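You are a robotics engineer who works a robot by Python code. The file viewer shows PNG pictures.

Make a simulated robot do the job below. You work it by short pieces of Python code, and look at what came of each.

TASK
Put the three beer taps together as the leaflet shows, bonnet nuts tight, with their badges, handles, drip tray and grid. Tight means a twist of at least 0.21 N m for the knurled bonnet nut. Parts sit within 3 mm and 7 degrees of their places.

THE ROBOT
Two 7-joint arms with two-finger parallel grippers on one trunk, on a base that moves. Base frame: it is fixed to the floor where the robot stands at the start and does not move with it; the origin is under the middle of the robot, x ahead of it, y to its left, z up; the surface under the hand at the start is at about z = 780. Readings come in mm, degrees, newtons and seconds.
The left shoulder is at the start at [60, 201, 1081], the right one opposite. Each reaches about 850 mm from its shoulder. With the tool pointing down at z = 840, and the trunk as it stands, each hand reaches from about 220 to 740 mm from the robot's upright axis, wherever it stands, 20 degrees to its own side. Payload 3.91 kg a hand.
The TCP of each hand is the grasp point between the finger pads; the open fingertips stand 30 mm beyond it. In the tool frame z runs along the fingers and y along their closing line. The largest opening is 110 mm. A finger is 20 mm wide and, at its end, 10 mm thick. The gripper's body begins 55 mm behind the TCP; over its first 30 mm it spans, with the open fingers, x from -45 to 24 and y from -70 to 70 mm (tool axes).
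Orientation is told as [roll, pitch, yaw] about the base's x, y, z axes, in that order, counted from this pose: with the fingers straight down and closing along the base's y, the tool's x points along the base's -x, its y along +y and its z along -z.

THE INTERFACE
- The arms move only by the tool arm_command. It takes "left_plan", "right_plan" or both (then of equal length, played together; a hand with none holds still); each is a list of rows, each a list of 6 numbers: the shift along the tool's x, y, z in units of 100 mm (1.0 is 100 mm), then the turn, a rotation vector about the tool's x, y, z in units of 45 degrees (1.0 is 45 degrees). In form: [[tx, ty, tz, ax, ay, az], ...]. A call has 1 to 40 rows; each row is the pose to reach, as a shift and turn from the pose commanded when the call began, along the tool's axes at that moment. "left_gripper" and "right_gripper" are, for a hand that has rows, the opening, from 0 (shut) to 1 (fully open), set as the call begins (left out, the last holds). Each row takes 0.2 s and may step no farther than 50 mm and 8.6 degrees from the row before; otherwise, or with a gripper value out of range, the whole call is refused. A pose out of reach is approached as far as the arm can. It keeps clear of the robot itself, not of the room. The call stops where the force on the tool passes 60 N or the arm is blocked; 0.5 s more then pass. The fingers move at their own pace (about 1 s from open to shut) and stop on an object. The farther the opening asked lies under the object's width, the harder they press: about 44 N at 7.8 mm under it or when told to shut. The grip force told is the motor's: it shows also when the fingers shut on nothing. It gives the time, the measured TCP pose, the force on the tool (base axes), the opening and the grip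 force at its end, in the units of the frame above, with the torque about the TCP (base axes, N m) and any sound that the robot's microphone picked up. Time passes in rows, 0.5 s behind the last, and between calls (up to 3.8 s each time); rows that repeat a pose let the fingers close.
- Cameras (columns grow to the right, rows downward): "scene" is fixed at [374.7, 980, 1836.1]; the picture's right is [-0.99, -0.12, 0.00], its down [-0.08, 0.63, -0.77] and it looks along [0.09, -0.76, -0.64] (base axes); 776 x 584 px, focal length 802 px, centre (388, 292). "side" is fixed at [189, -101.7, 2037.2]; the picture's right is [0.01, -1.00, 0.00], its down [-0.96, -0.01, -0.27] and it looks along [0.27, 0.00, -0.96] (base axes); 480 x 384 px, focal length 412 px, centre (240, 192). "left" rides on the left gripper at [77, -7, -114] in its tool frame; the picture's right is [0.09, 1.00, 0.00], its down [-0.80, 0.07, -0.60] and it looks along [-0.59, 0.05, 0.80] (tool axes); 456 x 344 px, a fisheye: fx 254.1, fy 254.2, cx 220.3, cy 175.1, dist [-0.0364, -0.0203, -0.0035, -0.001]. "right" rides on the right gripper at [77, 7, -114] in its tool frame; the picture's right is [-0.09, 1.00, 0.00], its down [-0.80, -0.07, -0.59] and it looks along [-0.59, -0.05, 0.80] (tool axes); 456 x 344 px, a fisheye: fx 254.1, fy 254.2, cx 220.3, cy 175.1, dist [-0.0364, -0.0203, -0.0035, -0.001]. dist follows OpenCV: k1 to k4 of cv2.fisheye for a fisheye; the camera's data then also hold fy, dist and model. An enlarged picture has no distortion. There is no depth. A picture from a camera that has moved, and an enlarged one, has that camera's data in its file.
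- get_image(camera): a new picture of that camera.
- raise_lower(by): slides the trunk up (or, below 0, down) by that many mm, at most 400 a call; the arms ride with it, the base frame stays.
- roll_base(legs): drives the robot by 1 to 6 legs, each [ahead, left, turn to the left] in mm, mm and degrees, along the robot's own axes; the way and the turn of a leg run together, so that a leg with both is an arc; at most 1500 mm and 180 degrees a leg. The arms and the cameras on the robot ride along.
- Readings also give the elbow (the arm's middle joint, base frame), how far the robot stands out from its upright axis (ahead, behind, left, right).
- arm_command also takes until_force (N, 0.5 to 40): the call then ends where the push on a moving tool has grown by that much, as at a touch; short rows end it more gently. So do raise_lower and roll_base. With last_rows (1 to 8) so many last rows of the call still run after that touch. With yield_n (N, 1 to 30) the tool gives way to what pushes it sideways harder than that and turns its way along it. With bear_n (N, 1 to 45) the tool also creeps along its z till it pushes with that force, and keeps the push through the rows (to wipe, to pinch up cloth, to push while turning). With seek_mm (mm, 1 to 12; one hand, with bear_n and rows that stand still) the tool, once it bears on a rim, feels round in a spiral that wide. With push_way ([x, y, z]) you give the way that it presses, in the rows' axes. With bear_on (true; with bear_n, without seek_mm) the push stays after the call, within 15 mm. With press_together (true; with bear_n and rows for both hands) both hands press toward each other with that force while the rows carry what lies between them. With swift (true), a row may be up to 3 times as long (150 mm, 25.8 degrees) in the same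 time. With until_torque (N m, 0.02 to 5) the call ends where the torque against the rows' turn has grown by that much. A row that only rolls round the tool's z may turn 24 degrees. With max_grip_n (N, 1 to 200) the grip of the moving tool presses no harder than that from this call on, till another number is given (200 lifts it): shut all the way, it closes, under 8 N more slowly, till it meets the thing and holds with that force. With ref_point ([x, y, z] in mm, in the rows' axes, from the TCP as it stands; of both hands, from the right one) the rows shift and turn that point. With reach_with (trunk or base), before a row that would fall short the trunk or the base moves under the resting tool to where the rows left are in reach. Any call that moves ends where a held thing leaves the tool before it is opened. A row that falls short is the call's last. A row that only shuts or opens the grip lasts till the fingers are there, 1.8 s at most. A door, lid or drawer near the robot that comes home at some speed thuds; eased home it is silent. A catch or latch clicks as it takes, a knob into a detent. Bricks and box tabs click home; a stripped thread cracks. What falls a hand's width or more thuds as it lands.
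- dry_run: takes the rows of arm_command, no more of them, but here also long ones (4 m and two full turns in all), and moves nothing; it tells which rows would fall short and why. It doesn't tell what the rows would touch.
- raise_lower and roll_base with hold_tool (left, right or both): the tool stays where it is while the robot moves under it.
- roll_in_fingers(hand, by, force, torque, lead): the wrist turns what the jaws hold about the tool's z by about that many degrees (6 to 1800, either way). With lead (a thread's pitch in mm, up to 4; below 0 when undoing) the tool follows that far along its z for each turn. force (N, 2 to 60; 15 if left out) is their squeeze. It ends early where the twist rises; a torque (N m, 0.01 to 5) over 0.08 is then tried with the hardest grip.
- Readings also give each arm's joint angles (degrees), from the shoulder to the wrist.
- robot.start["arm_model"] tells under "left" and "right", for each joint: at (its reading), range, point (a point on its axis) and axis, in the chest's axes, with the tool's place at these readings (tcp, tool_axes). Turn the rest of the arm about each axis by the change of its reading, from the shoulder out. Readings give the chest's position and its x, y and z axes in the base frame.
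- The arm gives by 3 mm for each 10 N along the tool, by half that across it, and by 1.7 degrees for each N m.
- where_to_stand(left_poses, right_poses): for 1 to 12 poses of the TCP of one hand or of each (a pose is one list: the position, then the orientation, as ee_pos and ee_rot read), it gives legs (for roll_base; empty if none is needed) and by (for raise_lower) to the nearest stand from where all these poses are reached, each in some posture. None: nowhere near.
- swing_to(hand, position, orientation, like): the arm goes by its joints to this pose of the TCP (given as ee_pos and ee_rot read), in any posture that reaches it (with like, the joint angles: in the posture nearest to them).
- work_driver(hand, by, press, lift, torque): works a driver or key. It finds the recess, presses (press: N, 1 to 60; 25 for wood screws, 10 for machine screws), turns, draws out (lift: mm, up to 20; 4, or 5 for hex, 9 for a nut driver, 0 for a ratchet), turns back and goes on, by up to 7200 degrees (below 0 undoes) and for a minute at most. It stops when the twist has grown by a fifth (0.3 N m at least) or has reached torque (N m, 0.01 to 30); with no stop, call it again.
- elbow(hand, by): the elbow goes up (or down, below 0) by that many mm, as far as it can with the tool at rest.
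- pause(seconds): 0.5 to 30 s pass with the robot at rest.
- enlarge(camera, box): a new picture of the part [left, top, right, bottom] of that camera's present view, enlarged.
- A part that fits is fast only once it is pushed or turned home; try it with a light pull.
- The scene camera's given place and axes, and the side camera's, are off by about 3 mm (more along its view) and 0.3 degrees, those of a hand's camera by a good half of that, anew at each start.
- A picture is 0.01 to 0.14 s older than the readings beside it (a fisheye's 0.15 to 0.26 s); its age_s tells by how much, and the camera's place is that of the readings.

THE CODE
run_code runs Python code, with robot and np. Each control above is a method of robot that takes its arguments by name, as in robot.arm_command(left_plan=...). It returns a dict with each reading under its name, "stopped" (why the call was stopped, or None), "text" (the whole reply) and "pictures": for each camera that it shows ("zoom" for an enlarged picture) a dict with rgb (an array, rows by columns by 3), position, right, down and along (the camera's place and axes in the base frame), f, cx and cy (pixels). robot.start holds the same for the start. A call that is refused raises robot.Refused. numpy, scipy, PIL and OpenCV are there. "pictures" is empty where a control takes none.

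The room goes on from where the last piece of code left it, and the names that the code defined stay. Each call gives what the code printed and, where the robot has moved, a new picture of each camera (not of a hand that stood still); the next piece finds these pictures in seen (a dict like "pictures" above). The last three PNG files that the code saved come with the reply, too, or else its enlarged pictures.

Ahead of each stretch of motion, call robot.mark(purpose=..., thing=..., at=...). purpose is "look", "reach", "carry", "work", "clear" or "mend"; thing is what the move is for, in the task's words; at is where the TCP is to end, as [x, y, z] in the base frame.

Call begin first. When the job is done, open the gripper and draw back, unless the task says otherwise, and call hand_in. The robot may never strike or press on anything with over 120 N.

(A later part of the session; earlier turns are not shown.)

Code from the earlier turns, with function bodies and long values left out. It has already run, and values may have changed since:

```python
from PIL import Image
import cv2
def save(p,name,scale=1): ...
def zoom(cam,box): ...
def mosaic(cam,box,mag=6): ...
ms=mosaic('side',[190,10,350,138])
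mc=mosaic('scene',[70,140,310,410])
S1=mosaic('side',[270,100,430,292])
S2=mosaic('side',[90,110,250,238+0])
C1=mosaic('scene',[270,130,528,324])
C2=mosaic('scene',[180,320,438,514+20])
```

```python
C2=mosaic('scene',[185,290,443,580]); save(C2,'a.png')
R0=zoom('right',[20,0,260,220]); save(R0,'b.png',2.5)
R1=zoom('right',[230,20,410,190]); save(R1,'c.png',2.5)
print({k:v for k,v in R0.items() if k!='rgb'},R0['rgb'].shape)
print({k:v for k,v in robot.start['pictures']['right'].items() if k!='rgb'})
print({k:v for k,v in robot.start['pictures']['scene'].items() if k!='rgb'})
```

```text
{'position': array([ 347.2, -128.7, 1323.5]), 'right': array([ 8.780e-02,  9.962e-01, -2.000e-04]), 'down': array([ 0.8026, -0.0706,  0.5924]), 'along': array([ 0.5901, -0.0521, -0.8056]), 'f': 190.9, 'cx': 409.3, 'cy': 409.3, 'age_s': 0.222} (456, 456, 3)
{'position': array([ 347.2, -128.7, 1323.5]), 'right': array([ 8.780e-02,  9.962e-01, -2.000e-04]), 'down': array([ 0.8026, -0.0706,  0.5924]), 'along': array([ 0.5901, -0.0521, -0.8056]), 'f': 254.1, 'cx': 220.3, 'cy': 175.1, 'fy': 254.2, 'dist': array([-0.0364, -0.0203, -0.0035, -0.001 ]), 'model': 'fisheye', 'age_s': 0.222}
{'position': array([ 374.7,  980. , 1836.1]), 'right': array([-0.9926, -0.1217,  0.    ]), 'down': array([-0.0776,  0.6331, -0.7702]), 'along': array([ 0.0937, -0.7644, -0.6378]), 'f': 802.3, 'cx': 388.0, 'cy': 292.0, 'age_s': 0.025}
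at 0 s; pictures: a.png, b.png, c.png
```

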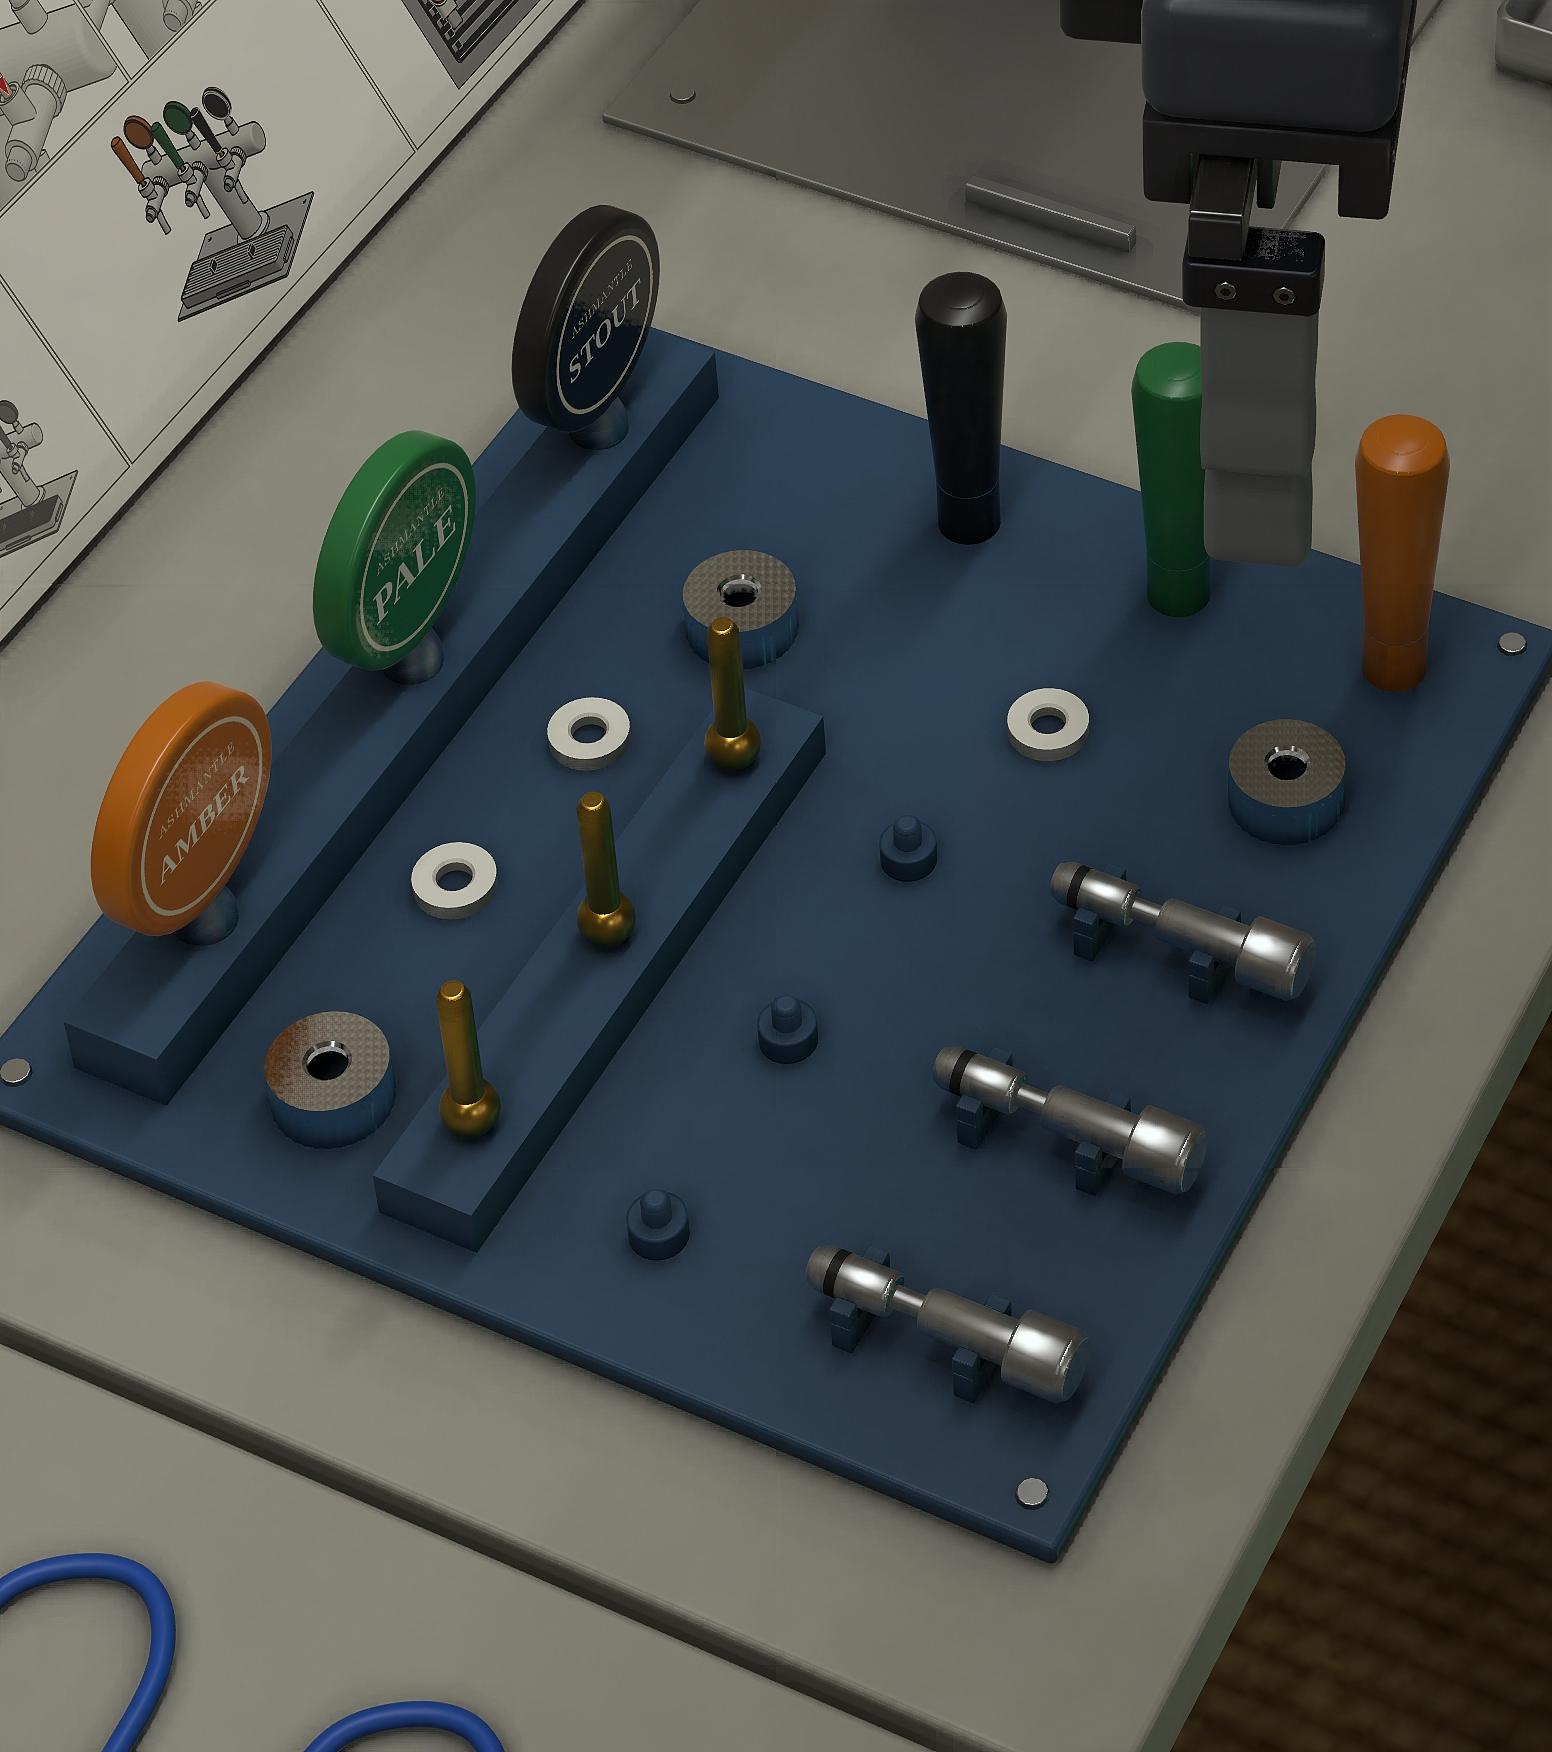

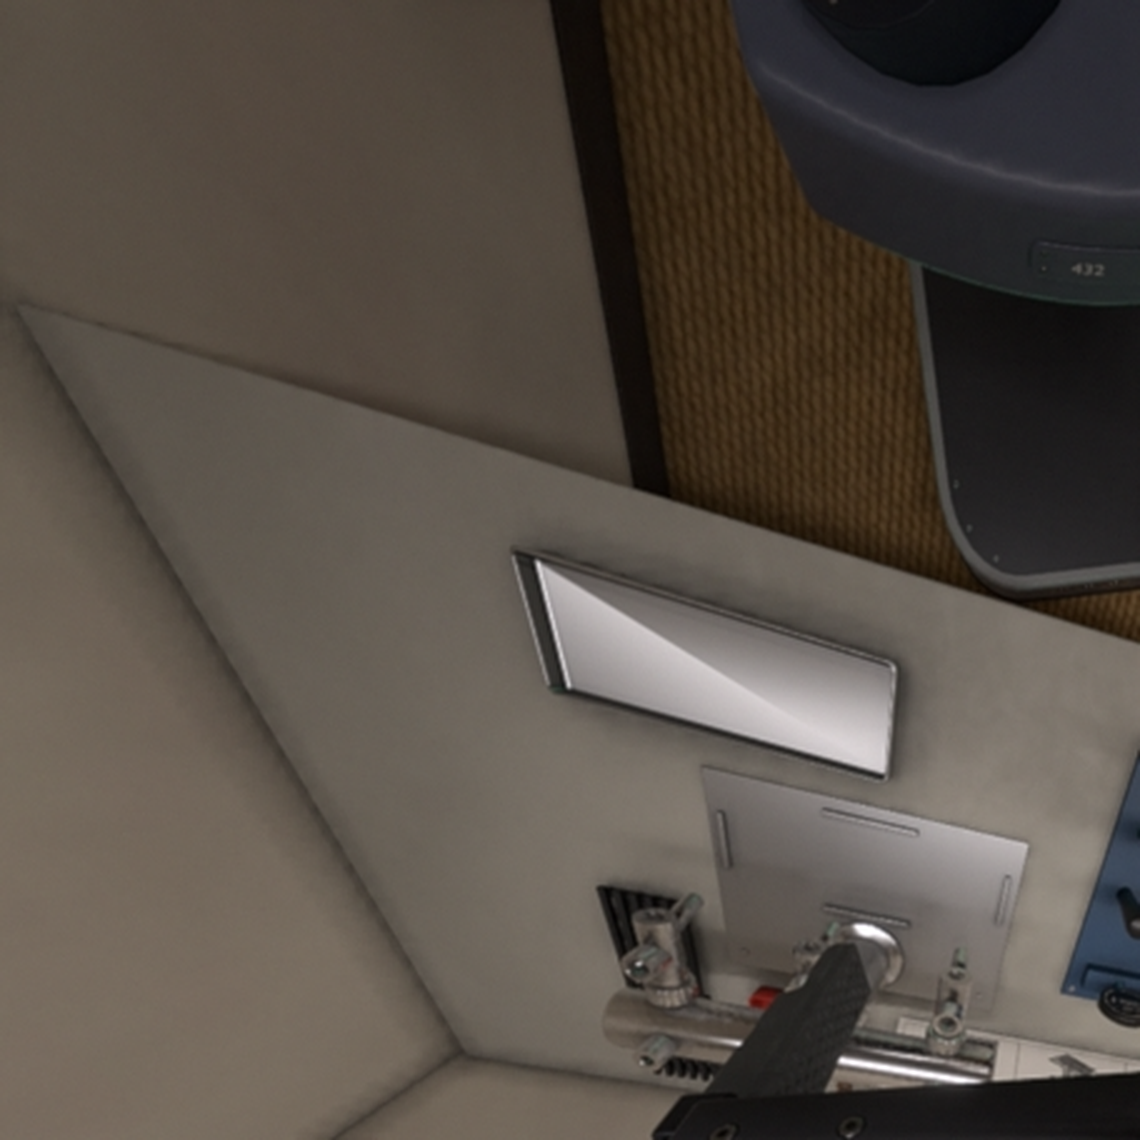

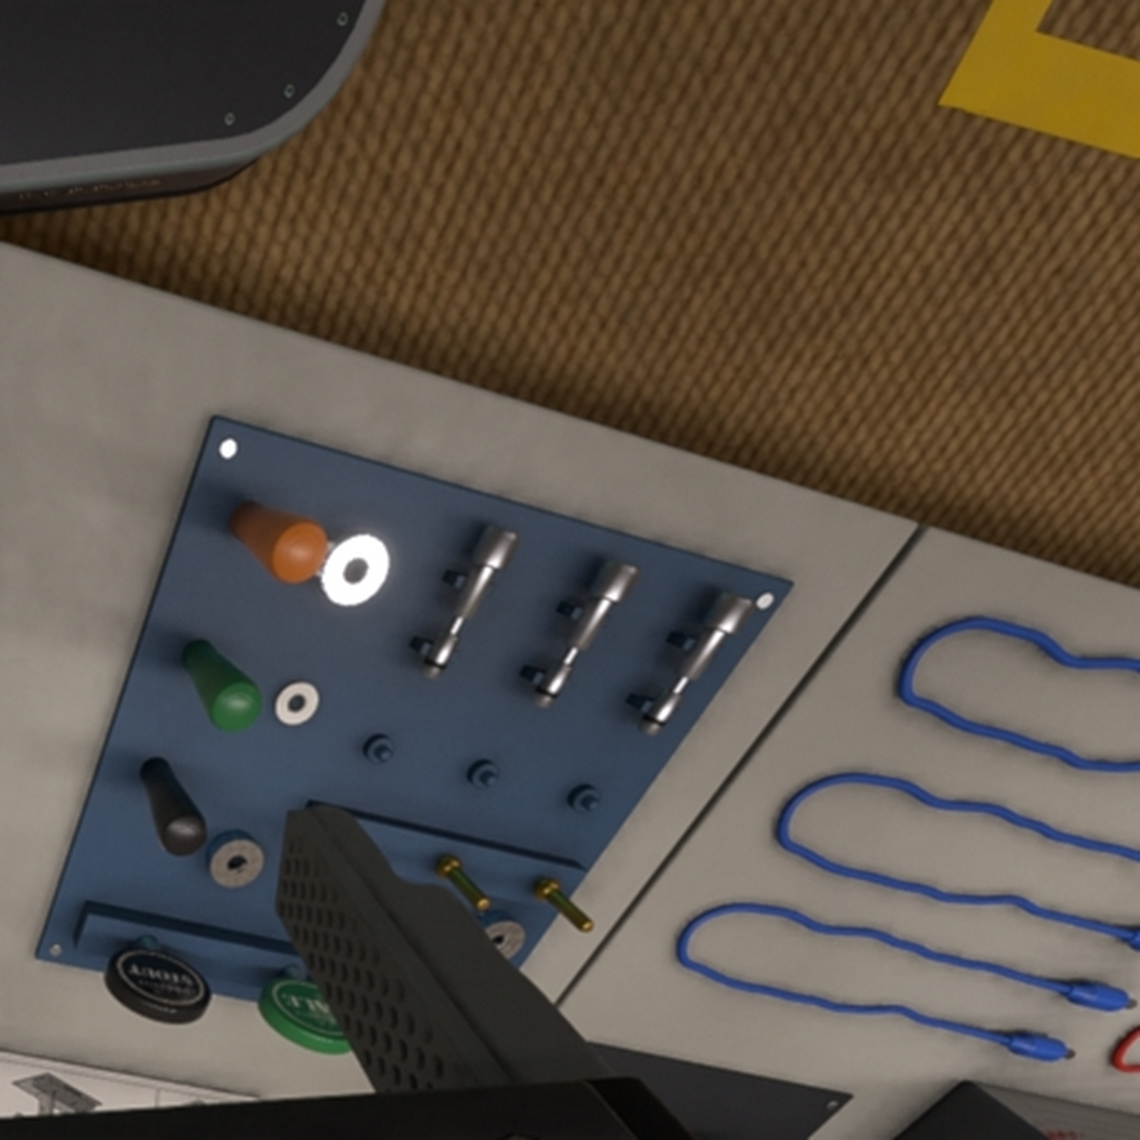

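```python
from scipy.spatial.transform import Rotation as Rot
from scipy.optimize import least_squares
np.set_printoptions(precision=2,suppress=True,linewidth=160)
def ray(p,u,v):
    d=p['right']*(u-p['cx'])/p['f']+p['down']*(v-p['cy'])/p['f']+p['along']
    return np.array(p['position'],float),d/np.linalg.norm(d)
def proj(p,X):
    X=np.array(X,float)-p['position']
    z=X@p['along']
    return np.stack([p['cx']+p['f']*(X@p['right'])/z,p['cy']+p['f']*(X@p['down'])/z],-1)
def tri(*obs):
    A=np.zeros((3,3));b=np.zeros(3);rs=[]
    for p,u,v in obs:
        o,d=ray(p,u,v);M=np.eye(3)-np.outer(d,d);A+=M;b+=M@o;rs.append((M,o))
    X=np.linalg.solve(A,b)
    return X,np.array([np.linalg.norm(M@(X-o)) for M,o in rs])
def onz(p,u,v,z):
    o,d=ray(p,u,v);return o+d*(z-o[2])/d[2]
pts={'scrFL':((1032,1491),(216,845)),'scrFR':((1513,643),(1072,1136)),
'W1':((454,877),(743,337)),'W2':((588,728),(901,405)),'W3':((1048,718),(941,759)),
'N1':((327,1058),(530,285)),'N2':((739,591),(1031,489)),'N3':((1287,762),(875,951)),
'L1':((453,989),(441,341)),'L2':((592,800),(630,402)),'L3':((722,624),(823,464)),
'Hk':((961,290),(1160,580)),'Hg':((1177,360),(1087,777)),'Ho':((1402,434),(1012,980)),
'lb1':((374,1181),(428,352)),'lb2':((473,1217),(398,416)),'lb3':((823,717),(901,578)),
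'lb2b':((476,1251),(405,430)),'bb2':((158,1059),(516,169)),'bb3':((716,351),(1304,421)),
'ball1':((470,1108),(472,391)),'ball2':((606,919),(657,452)),'ball3':((732,743),(843,512))}
for k,(a,b) in pts.items():
    print(k,*tri((C2,*a),(S2,b[0]/1.5,b[1]/1.5)))
for k,(a,b) in {'B1':((256,440),(222,247)),'B2':((436,256),(613,368)),'B3':((597,90),(1013,491)),'gridknob':((347,302),(1293,366))}.items():
    print(k,*tri((C1,*a),(S1,b[0]/1.5,b[1]/1.5)))
```

```text
scrFL [503.21 297.95 780.08] [2.26 2.26]
scrFR [404.78  -4.35 779.74] [2.53 2.53]
W1 [694.34 124.36 783.14] [2.23 2.23]
W2 [668.79  65.8  783.84] [2.48 2.48]
W3 [536.74  45.68 783.93] [2.54 2.54]
N1 [708.78 199.97 795.68] [2.55 2.55]
N2 [633.44  16.79 794.55] [2.41 2.41]
N3 [464.97  63.98 795.42] [2.38 2.38]
L1 [664.75 215.62 850.56] [2.42 2.42]
L2 [643.11 149.25 851.1 ] [2.46 2.46]
L3 [621.39  82.26 851.31] [2.43 2.43]
Hk [572.94 -34.56 875.69] [2. 2.]
Hg [505.96 -12.75 875.82] [2.53 2.53]
Ho [438.77   9.03 875.49] [2.74 2.74]
lb1 [685.47 235.55 792.31] [4.08 4.08]
lb2 [658.41 243.88 793.7 ] [2.28 2.28]
lb3 [599.96  61.54 793.33] [2.32 2.32]
lb2b [658.51 244.71 780.03] [2.57 2.57]
bb2 [752.81 207.75 798.27] [2.46 2.46]
bb3 [659.56 -79.74 797.76] [2.82 2.82]
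ball1 [665.14 216.05 802.07] [2.36 2.36]
ball2 [643.33 148.92 801.63] [2.59 2.59]
ball3 [621.69  81.97 801.77] [2.62 2.62]
B1 [ 663.64 -243.6  1013.47] [1.96 1.96]
B2 [ 626.53 -359.17 1012.48] [2.1 2.1]
B3 [ 589.58 -475.42 1011.43] [2.33 2.33]
gridknob [ 718.72 -653.99  806.77] [3.04 3.04]
at 0 s; pictures: none, as the robot has not moved
```

```python
RA=zoom('right',[275,30,335,90]); RB=zoom('right',[262,85,322,145]); RC=zoom('right',[335,55,395,115])
LA=zoom('left',[75,25,145,95]); LB=zoom('left',[125,120,205,200]); LC=zoom('left',[190,65,250,125])
def tile(ps,name,scale=1.5,n=3):
    ims=[np.array(Image.fromarray(p['rgb'] if isinstance(p,dict) else p).resize((int((p['rgb'] if isinstance(p,dict) else p).shape[1]*scale),int((p['rgb'] if isinstance(p,dict) else p).shape[0]*scale)),Image.LANCZOS)) for p in ps]
    h=max(i.shape[0] for i in ims);w=max(i.shape[1] for i in ims)
    out=np.zeros((h*int(np.ceil(len(ims)/n)),w*min(n,len(ims)),3),np.uint8)
    for k,i in enumerate(ims): out[(k//n)*h:(k//n)*h+i.shape[0],(k%n)*w:(k%n)*w+i.shape[1]]=i
    Image.fromarray(out).save(name)
for p in [RA,RB,RC,LA,LB,LC]: print(p['rgb'].shape,p['f'],p['cx'],p['cy'],p['position'])
tile([RA,RB,RC],'a.png',1); tile([LA,LB,LC],'b.png',1)
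RD=zoom('right',[150,70,230,150]); RE=zoom('right',[155,135,215,195]); RF=zoom('right',[35,110,105,200])
tile([RD,RE,RF],'c.png',1)
```

```text
(456, 456, 3) 1225.7 -265.7 892.6 [ 347.2 -128.7 1323.5]
(456, 456, 3) 1610.0 -268.7 645.4 [ 347.2 -128.7 1323.5]
(456, 456, 3) 960.1 -482.2 676.2 [ 347.2 -128.7 1323.5]
(456, 456, 3) 935.6 751.7 773.5 [ 365.6  246.8 1289.7]
(456, 456, 3) 1328.2 536.3 313.7 [ 365.6  246.8 1289.7]
(456, 456, 3) 1690.8 230.1 793.6 [ 365.6  246.8 1289.7]
at 0 s; pictures: a.png, b.png, c.png
```

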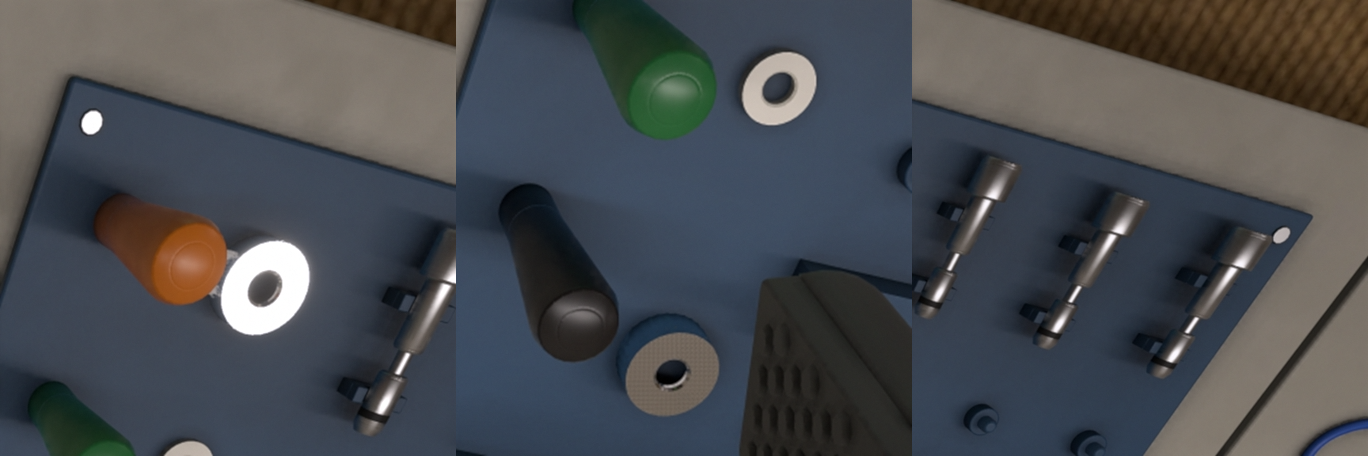

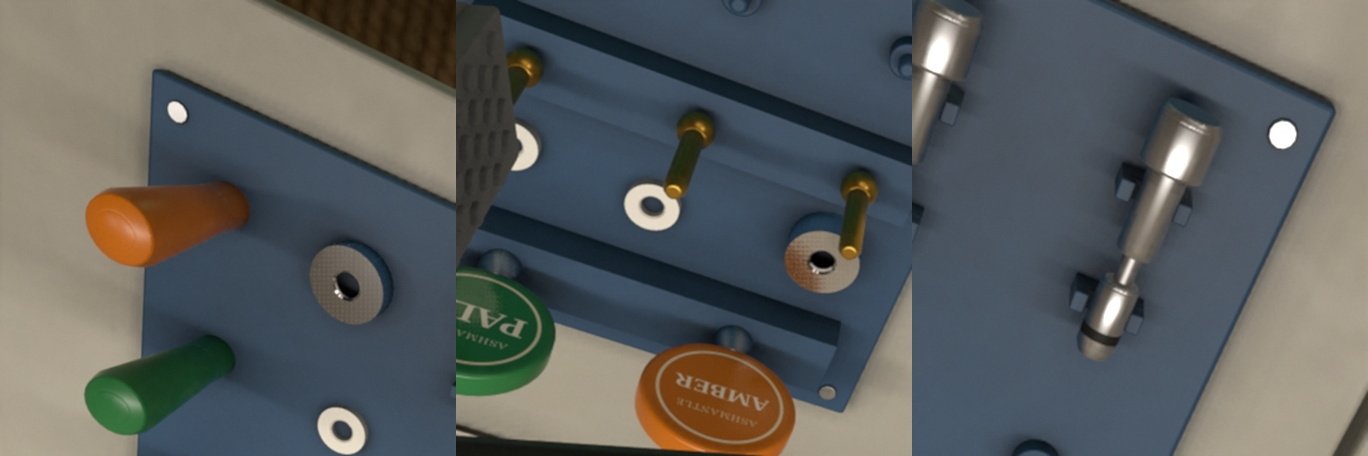

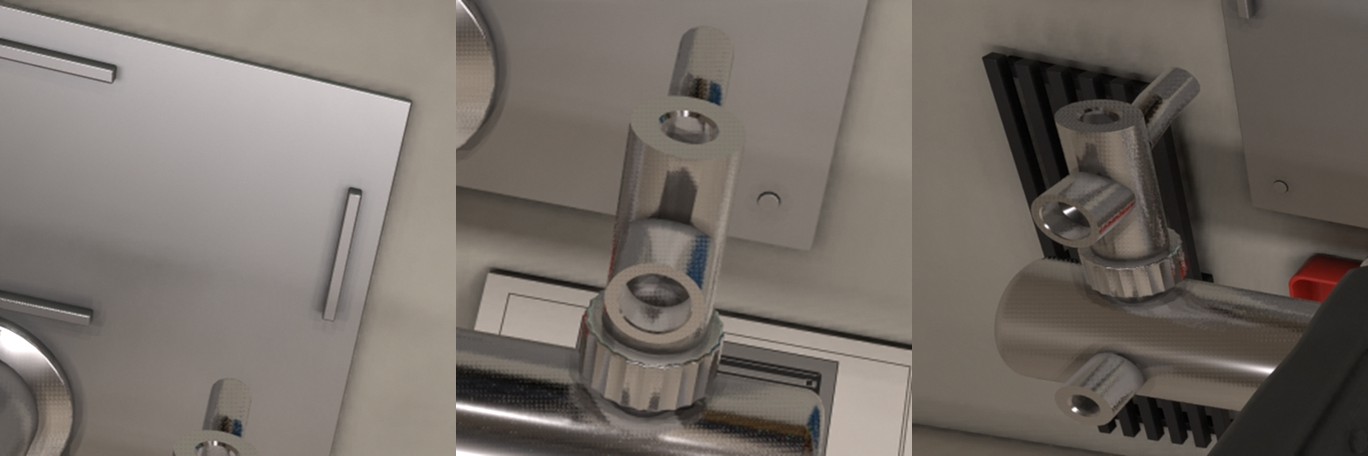

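```python
OBS=[]
def ob(cam,p,name,u,v,s=1.0):
    OBS.append((cam,{k:p[k] for k in ('position','right','down','along','f','cx','cy')},name,u,v,s))
for k,(a,b) in pts.items():
    if k in('lb1',): continue
    s=2 if k[0] in 'Hlb' else 1
    ob('scene',C2,k,*a,s);ob('side',S2,k,b[0]/1.5,b[1]/1.5,s)
for k,(a,b) in {'B1':((256,440),(222,247)),'B2':((436,256),(613,368)),'B3':((597,90),(1013,491))}.items():
    ob('scene',C1,k,*a);ob('side',S1,k,b[0]/1.5,b[1]/1.5)
for n,u,v in [('scrFR',92,122),('Ho',195,260),('N3',265,287)]: ob('right',RA,n,u,v,2 if n[0]=='H' else 1)
for n,u,v in [('Hg',676,97),('W3',779,88),('Hk',582,327),('N2',672.5,373)]: ob('right',RB,n,u-456,v,2 if n[0]=='H' else 1)
ob('right',RC,'scrFL',1281-912,235)
for n,u,v in [('scrFR',178,111),('Ho',112,227),('Hg',110,402),('N3',346,285),('W3',342,430)]: ob('left',LA,n,u,v,3 if n[0]=='H' else 1)
for n,u,v in [('W1',652,206),('L2',674,191),('L1',850,252),('N1',821.5,261),('scrBL',827,392)]: ob('left',LB,n,u-456,v)
ob('left',LC,'scrFL',1282-912,134); ob('scene',C2,'scrBL',15,1070)
for n,u,v in [('T1',655,304),('F1',688,127),('pBL',768,200)]: ob('right',RE,n,u-456,v)
for n,u,v in [('T3',1064,219),('B3',1084,404),('F3',1098,117),('pBR',1281,186)]: ob('right',RF,n,u-912,v)
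for n,u,v in [('T1',489,550),('pBL',172,1053),('pBR',567,587),('F1',580,661)]: ob('scene',C1,n,u,v,1.5)
for n,u,v in [('T3',929,760),('T2',525,635),('F3',873,882),('F2',482,758)]: ob('side',S1,n,u/1.5,v/1.5,1.5)
CAMS=['scene','side','left','right']
CORR={c:np.zeros(6) for c in CAMS}
def corr(p,c):
    M=np.stack([p['right'],p['down'],p['along']],1).astype(float)
    U,_,Vt=np.linalg.svd(M);M=U@Vt
    M2=M@Rot.from_rotvec(np.radians(c[3:])).as_matrix()
    q=dict(p);q['position']=np.array(p['position'],float)+M@c[:3];q['right'],q['down'],q['along']=M2.T
    return q
SAMEZ=[['scrFL','scrFR','scrBL'],['W1','W2','W3'],['N1','N2','N3'],['L1','L2','L3'],['Hk','Hg','Ho'],['B1','B2','B3'],['T1','T2','T3'],['F1','F2','F3'],['pBL','pBR']]
P={}
def ba(verbose=True):
    names=sorted({o[2] for o in OBS})
    for n in names:
        if n not in P:
            oo=[(corr(o[1],CORR[o[0]]),o[3],o[4]) for o in OBS if o[2]==n]
            P[n]=tri(*oo)[0] if len(oo)>1 else onz(*oo[0],990)
    idx={n:i for i,n in enumerate(names)}
    x0=np.concatenate([CORR[c] for c in CAMS]+[P[n] for n in names])
    def f(x,det=False):
        cs={c:x[6*i:6*i+6] for i,c in enumerate(CAMS)};X=x[24:].reshape(-1,3);r=[];cache={}
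        for cam,p,n,u,v,s in OBS:
            key=(cam,tuple(p['position']),tuple(p['along']))
            if key not in cache: cache[key]=corr(p,cs[cam])
            q=dict(cache[key]);q.update(f=p['f'],cx=p['cx'],cy=p['cy'])
            d=np.linalg.norm(X[idx[n]]-q['position'])
            e=(proj(q,X[idx[n]])-(u,v))/p['f']*d
            r+=list(e/(s*0.4))
            if det and np.linalg.norm(e)>0.8: print('  res',cam,n,e)
        for c in CAMS:
            k=1 if c in('scene','side') else 0.55
            r+=list(cs[c]/(np.array([2,2,4,.2,.2,.2])*k))
        for g in SAMEZ:
            g=[n for n in g if n in idx]
            if len(g)>1:
                z=np.array([X[idx[n],2] for n in g]); r+=list((z-z.mean())/0.15)
        return np.array(r)
    s=least_squares(f,x0,loss='soft_l1',f_scale=2)
    for i,c in enumerate(CAMS): CORR[c]=s.x[6*i:6*i+6]
    for n in names: P[n]=s.x[24+3*idx[n]:27+3*idx[n]]
    if verbose:
        f(s.x,True);print('cost',s.cost)
        for c in CAMS: print(c,CORR[c])
    return names
for n in ba(): print(n,P[n])
```

```text
res scene Ho [1.23 0.1 ]
  res right Ho [-0.52  0.84]
  res left Ho [0.61 0.52]
  res left Hg [-0.29  2.53]
  res side F3 [ 0.15 -1.15]
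cost 20.335721617746476
scene [ 0.76 -0.23  1.07  0.09  0.32 -0.06]
side [-0.08  1.03  0.57 -0.05 -0.17  0.08]
left [ 0.36  0.06  1.76  0.03  0.08 -0.06]
right [-0.24  0.46 -0.75 -0.14 -0.06  0.03]
B1 [ 655.24 -239.06 1020.72]
B2 [ 617.85 -353.05 1020.7 ]
B3 [ 580.59 -467.49 1020.68]
F1 [ 550.66 -205.05  971.56]
F2 [ 512.61 -319.43  971.57]
F3 [ 476.58 -433.84  971.58]
Hg [498.54  -9.47 884.16]
Hk [565.17 -31.13 884.16]
Ho [431.65  12.43 884.18]
L1 [657.15 217.38 859.27]
L2 [635.61 151.17 859.29]
L3 [613.95  84.57 859.31]
N1 [700.62 201.55 804.29]
N2 [625.13  19.94 804.24]
N3 [458.43  66.68 804.31]
T1 [ 579.37 -214.33 1003.32]
T2 [ 540.77 -327.16 1003.32]
T3 [ 503.89 -442.48 1003.31]
W1 [685.86 126.5  792.81]
W2 [660.59  68.38 792.85]
W3 [529.69  48.62 792.85]
ball1 [657.42 217.57 810.85]
ball2 [635.62 150.94 810.5 ]
ball3 [613.96  84.5  810.76]
bb2 [744.27 209.19 807.1 ]
bb3 [650.94 -75.9  807.26]
lb2 [650.79 245.25 802.58]
lb2b [650.83 246.09 789.09]
lb3 [592.32  64.29 802.5 ]
pBL [ 692.96 -220.82  784.98]
pBR [ 600.   -506.08  785.  ]
scrBL [787.96 203.95 789.2 ]
scrFL [497.21 299.17 789.21]
scrFR [398.75  -0.8  789.2 ]
at 0 s; pictures: none, as the robot has not moved
```

```python
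TH=np.radians(-18.15)
RT=Rot.from_euler('z',TH).as_matrix()   # table->base
def T(X): return np.array(X,float)@RT   # base->table
def B(X): return np.array(X,float)@RT.T
for n in sorted(P): print(n,T(P[n]))
def cz(cam,box):
    p=zoom(cam,box); q=corr(p,CORR[cam]); q['raw']=p; q['cam']=cam; return q
def cc(cam,p):
    q=corr(p,CORR[cam]); q['raw']=p; q['cam']=cam; return q
RG=cz('right',[40,5,100,65]); RH=cz('right',[115,5,175,65]); RI=cz('right',[70,55,140,125]); RJ=cz('right',[125,60,185,130])
tile([RG,RH,RI,RJ],'a.png',1.5,2)
S3=cc('side',mosaic('side',[350,236,430,300]));S4=cc('side',mosaic('side',[370,105,450,230]))
tile([S3],'b.png',2); tile([S4],'c.png',2)
```

```text
B1 [ 697.11  -23.05 1020.72]
B2 [ 697.09 -143.02 1020.7 ]
B3 [ 697.33 -263.37 1020.68]
F1 [587.14 -23.31 971.56]
F2 [ 586.61 -143.85  971.57]
F3 [ 588.01 -263.79  971.58]
Hg [476.69 146.3  884.16]
Hk [546.75 146.48 884.16]
Ho [406.3  146.28 884.18]
L1 [556.74 411.27 859.27]
L2 [556.9  341.64 859.29]
L3 [557.05 271.61 859.31]
N1 [602.98 409.77 804.29]
N2 [587.81 213.68 804.24]
N3 [414.85 206.17 804.31]
T1 [ 617.3   -23.19 1003.32]
T2 [ 615.77 -142.43 1003.32]
T3 [ 616.65 -263.5  1003.31]
W1 [612.33 333.86 792.81]
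W2 [606.42 270.76 792.85]
W3 [488.18 211.2  792.85]
ball1 [556.93 411.54 810.85]
ball2 [556.97 341.43 810.5 ]
ball3 [557.09 271.55 810.76]
bb2 [642.08 430.62 807.1 ]
bb3 [642.2  130.65 807.26]
lb2 [542.01 435.77 802.58]
lb2b [541.79 436.58 789.09]
lb3 [542.82 245.61 802.5 ]
pBL [727.27   6.03 784.98]
pBR [ 727.79 -294.    785.  ]
scrBL [685.22 439.26 789.2 ]
scrFL [379.28 439.17 789.21]
scrFR [379.16 123.46 789.2 ]
at 0 s; pictures: a.png, b.png, c.png
```

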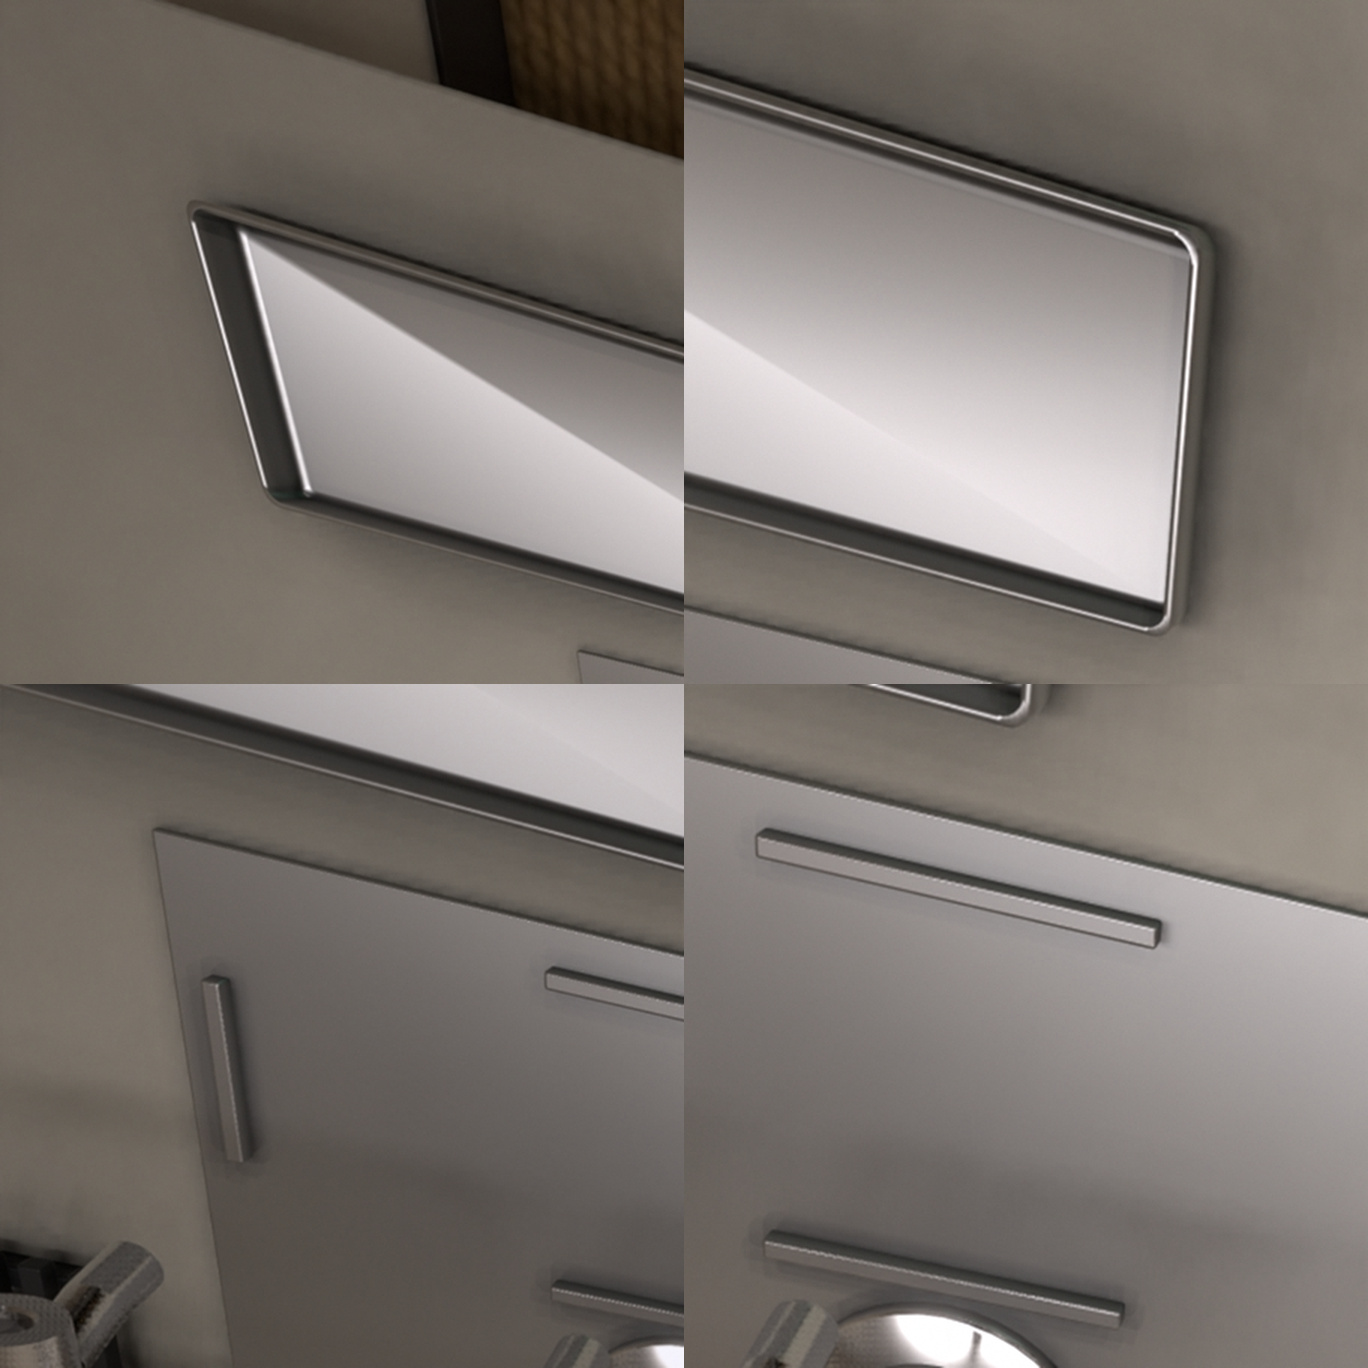

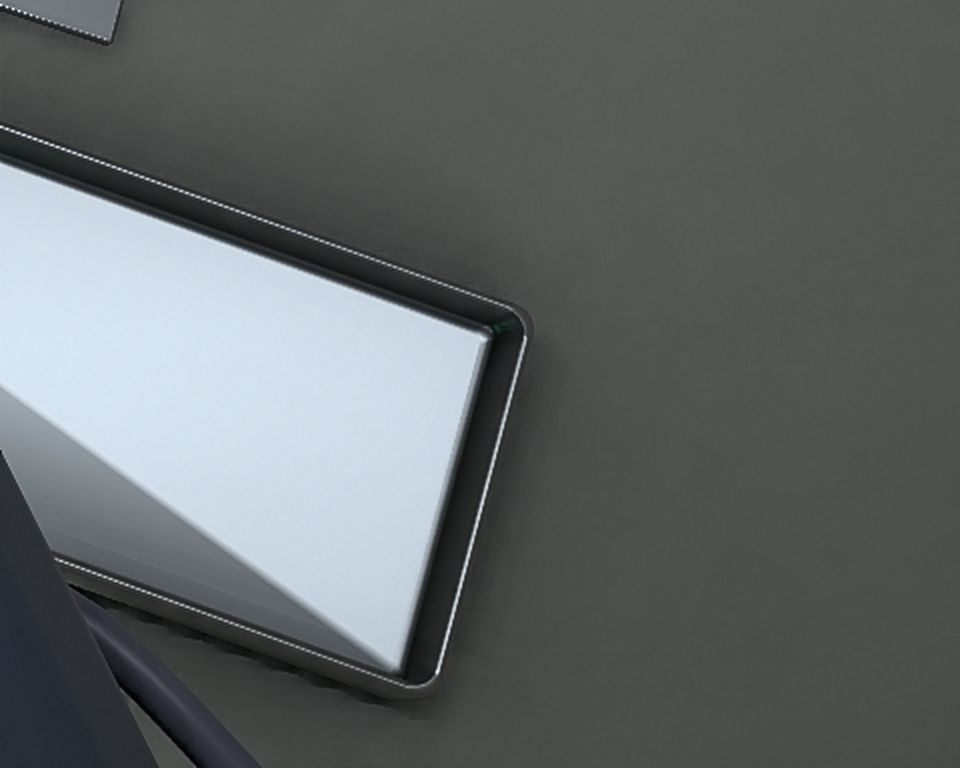

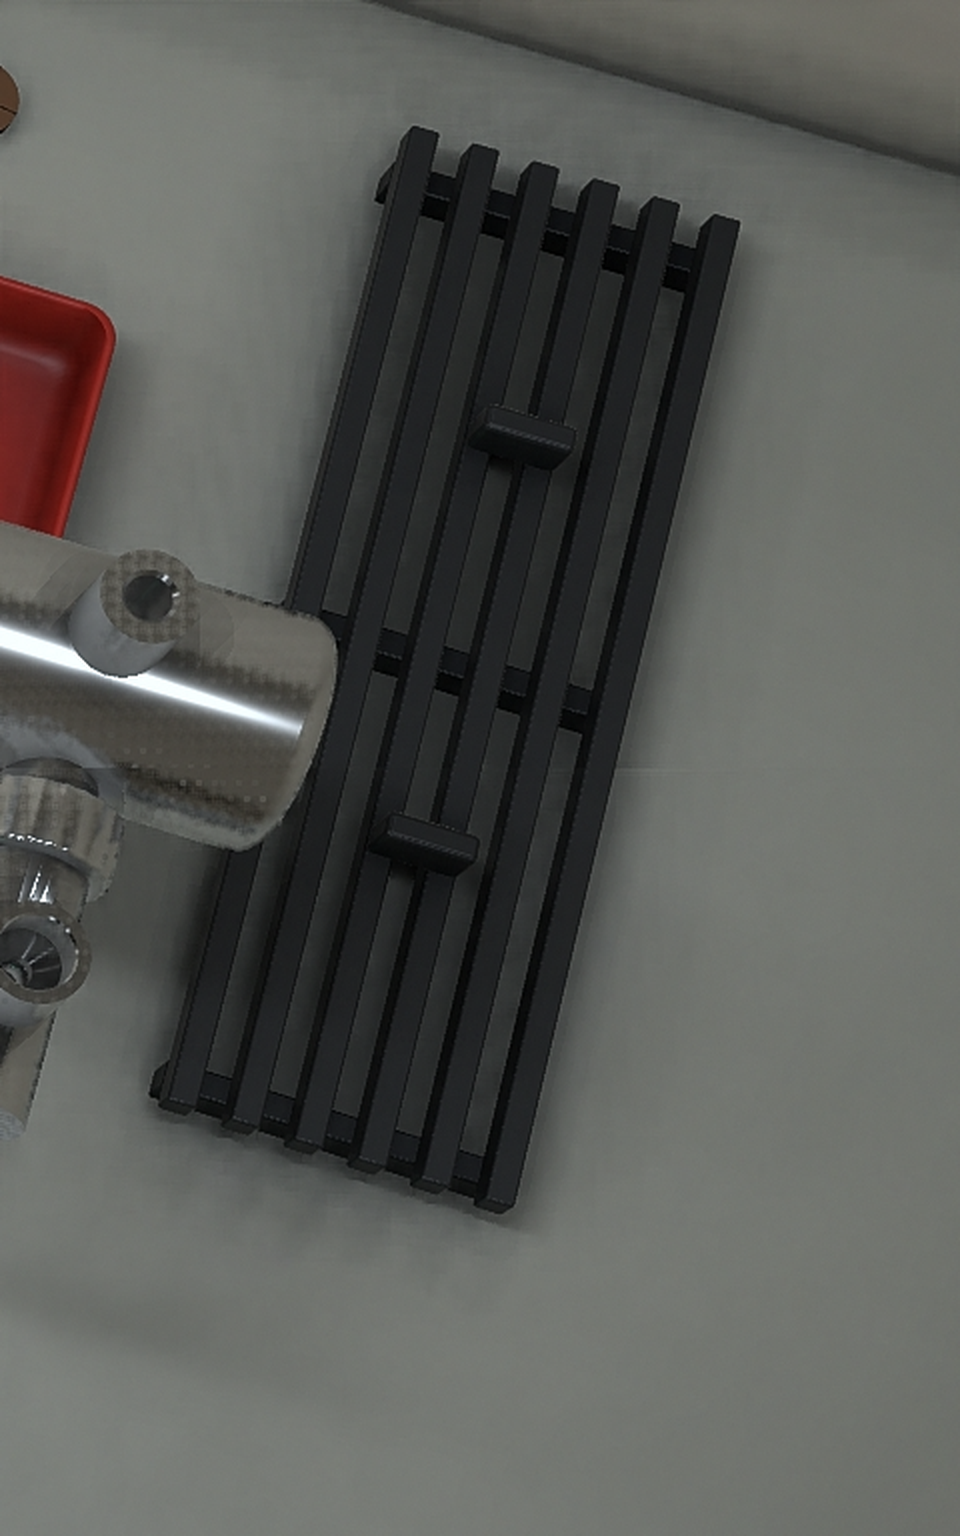

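```python
C1c,C2c,S1c,S2c=cc('scene',C1),cc('scene',C2),cc('side',S1),cc('side',S2)
RAc,RBc,RCc,RDc,REc,RFc,R0c=[cc('right',p) for p in (RA,RB,RC,RD,RE,RF,R0)]
LAc,LBc,LCc=[cc('left',p) for p in (LA,LB,LC)]
def tt(n,*o):
    X,e=tri(*o);print(n,T(X),e);return T(X)
def tz(n,p,u,v,z):
    X=T(onz(p,u,v,z));print(n,X);return X
k=1.5
tt('tray FR',(RG,190/k,203/k),(S3,435/2,692/2))
tt('tray BR',(RG,272/k,502/k),(S3,530/2,312/2))
tt('tray FL',(RH,(1193-684)/k,233/k),(C1c,1258,1058))
tt('tray BL',(RH,(1167-684)/k,632/k),(C1c,990,978))
tt('plate FR',(RI,153/k,(831-684)/k),(S1c,803/k,1253/k))
tt('rail R front',(RI,212/k,(981-684)/k),(S1c,794/k,1130/k))
tt('rail R back',(RI,235/k,(1161-684)/k),(S1c,837/k,968/k))
tt('rail back R',(RJ,(765-684)/k,(1247-684)/k),(S1c,563/k,808/k))
for n,p,u,v in [('rail R in f',RI,220,981),('rail R in b',RI,243,1161),('rail R out f',RI,203,981)]: tz(n,p,u/k,(v-684)/k,789)
for n,p,u,v in [('rail F in r',RJ,757,855),('rail F in l',RJ,1154,947),('rail F out r',RJ,757,836),('rail B in r',RJ,767,1240),('rail B in l',RJ,1119,1312),('rail B out r',RJ,765,1256)]: tz(n,p,(u-684)/k,(v-684)/k,789)
for n,u,v in [('rail L in f',348,194),('rail L in b',323,318),('rail L out f',361,195)]: tz(n,RDc,u,v,789)
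tt('plate FL',(RDc,410,101),(C2c,1245,316))
tz('plate BL',C1c,95,1076,783)
tt('spout3',(RFc,1185-912,82),(S1c,820/k,900/k))
tt('spout1',(REc,707-456,42),(RDc,231,389))
tt('tab far',(S4,530/2,424/2),(C1c,347,297))
tt('grid BL',(S4,414/2,127/2),(C1c,116,336))
tt('grid BR',(S4,740/2,221/2),(C1c,216,239))
tt('grid FR',(S4,516/2,1204/2),(RFc,983-912,57))
for n,u,v in [('gBL',414,127),('gBR',740,221),('gFR',516,1204),('gFL',170,1100)]: tz(n,S4,u/2,v/2,801)
for n,u,v in [('tab far l',487,412),('tab far r',576,438),('tab near l',388,822),('tab near r',480,850)]: tz(n,S4,u/2,v/2,819)
for n,u,v in [('table FR',20,305),('table BR',460,1052),('table edge',1140,642)]: tz(n,R0c,u/2.5,v/2.5,780)
tz('table edge L',S2c,10/k,935/k,780)
for n,u,v in [('base',960,540),('base',1020,592),('base',1140,578),('base',915,270)]: tz(n,R0c,u/2.5,v/2.5,300)
tz('red',S1c,985/k,285/k,805);tz('red',S1c,620/k,172/k,805)
msc,mcc=cc('side',ms),cc('scene',mc)
tt('leaf TL',(msc,128/1.7,47/1.7),(mcc,45,738));tt('leaf TR',(msc,1587/1.7,470/1.7),(mcc,928,40));tt('leaf BL',(msc,42/1.7,955/1.7),(mcc,657,1578))
```

```text
tray FR [ 384.64 -422.56  802.69] [0.24 0.24]
tray BR [ 481.13 -423.13  804.45] [0.01 0.01]
tray FL [ 390.38 -125.98  803.48] [0.26 0.26]
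tray BL [ 487.   -127.32  802.78] [0.31 0.31]
plate FR [ 518.29 -312.61  785.86] [0.02 0.02]
rail R front [ 557.28 -297.74  792.25] [0.6 0.6]
rail R back [ 616.03 -297.09  794.7 ] [0.39 0.39]
rail back R [ 641.62 -193.08  792.68] [0.33 0.33]
rail R in f [ 558.46 -296.89  789.  ]
rail R in b [ 618.44 -297.33  789.  ]
rail R out f [ 559.7  -302.25  789.  ]
rail F in r [ 536.63 -194.37  789.  ]
rail F in l [536.46 -94.56 789.  ]
rail F out r [ 532.01 -194.28  789.  ]
rail B in r [ 641.5  -193.55  789.  ]
rail B in l [641.06 -94.6  789.  ]
rail B out r [ 646.57 -194.18  789.  ]
rail L in f [559.68   7.86 789.  ]
rail L in b [618.09   8.44 789.  ]
rail L out f [558.85  13.36 789.  ]
plate FL [514.29  24.49 784.76] [2.98 2.98]
plate BL [746.31  25.41 783.  ]
spout3 [ 595.38 -261.26  916.96] [0.17 0.17]
spout1 [ 370.    -14.4  1324.38] [0. 0.]
tab far [ 872.37 -391.07  821.25] [0.27 0.27]
grid BL [ 954.84 -346.96  806.45] [0.62 0.62]
grid BR [ 960.64 -438.6   799.69] [0.05 0.05]
grid FR [ 670.31 -440.1   800.05] [0. 0.]
gBL [ 958.85 -348.28  801.  ]
gBR [ 959.79 -438.18  801.  ]
gFR [ 669.96 -439.79  801.  ]
gFL [ 668.42 -349.39  801.  ]
tab far l [ 873.   -380.25  819.  ]
tab far r [ 873.27 -404.09  819.  ]
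tab near l [ 752.57 -380.8   819.  ]
tab near r [ 752.74 -404.93  819.  ]
table FR [ 329.88 -716.14  780.  ]
table BR [1003.11 -727.07  780.  ]
table edge [326.61  82.06 780.  ]
table edge L [327.67 497.49 780.  ]
base [ 235.79 -145.3   300.  ]
base [272.82 -42.93 300.  ]
base [213.95 138.07 300.  ]
base [  13.62 -234.59  300.  ]
red [ 874.56 -283.27  805.  ]
red [ 875.42 -147.69  805.  ]
leaf TL [ 934.59  324.77 1046.15] [0.21 0.21]
leaf TR [ 933.96  -94.27 1045.76] [0.49 0.49]
leaf BL [785.35 325.14 784.98] [0.09 0.09]
at 0 s; pictures: none, as the robot has not moved
```

```python
H1=cc('side',mosaic('side',[205,125,365,253])); H2=cc('side',mosaic('side',[0,120,160,248])); H3=cc('scene',mosaic('scene',[395,10,524,200]))
def Rtool(rpy): return Rot.from_euler('xyz',rpy,degrees=True).as_matrix()@np.diag([-1.,1,-1])
def draw(p,segs,col=(255,0,0),scale=1,img=None):
    im=cv2.resize(p['rgb'],None,fx=scale,fy=scale,interpolation=cv2.INTER_CUBIC) if img is None else img
    for s in segs:
        q=(proj(p,np.array(s))*scale-0.5)*16
        cv2.polylines(im,[np.round(q).astype(np.int32)],False,col,1,cv2.LINE_AA,4)
    return im
def boxsegs(lo,hi):
    out=[]
    for z in (lo[2],hi[2]): out.append(np.array([[lo[0],lo[1],z],[hi[0],lo[1],z],[hi[0],hi[1],z],[lo[0],hi[1],z],[lo[0],lo[1],z]],float))
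    for x in (lo[0],hi[0]):
        for y in (lo[1],hi[1]): out.append(np.array([[x,y,lo[2]],[x,y,hi[2]]],float))
    return out
st=robot.start
def handsegs(h,st):
    R=Rtool(st[h+'_ee_rot']);t=np.array(st[h+'_ee_pos'])
    ss=boxsegs([-26,-50,-120],[26,50,-75])+boxsegs([-10,55,-30],[10,65,30])+boxsegs([-10,-65,-30],[10,-55,30])
    return [s@R.T+t for s in ss]
save(draw(H1,handsegs('right',st),scale=1.3),'a.png');save(draw(H2,handsegs('left',st),scale=1.3),'b.png');save(draw(H3,handsegs('right',st)),'c.png')
```

```text
at 0 s; pictures: a.png, b.png, c.png
```

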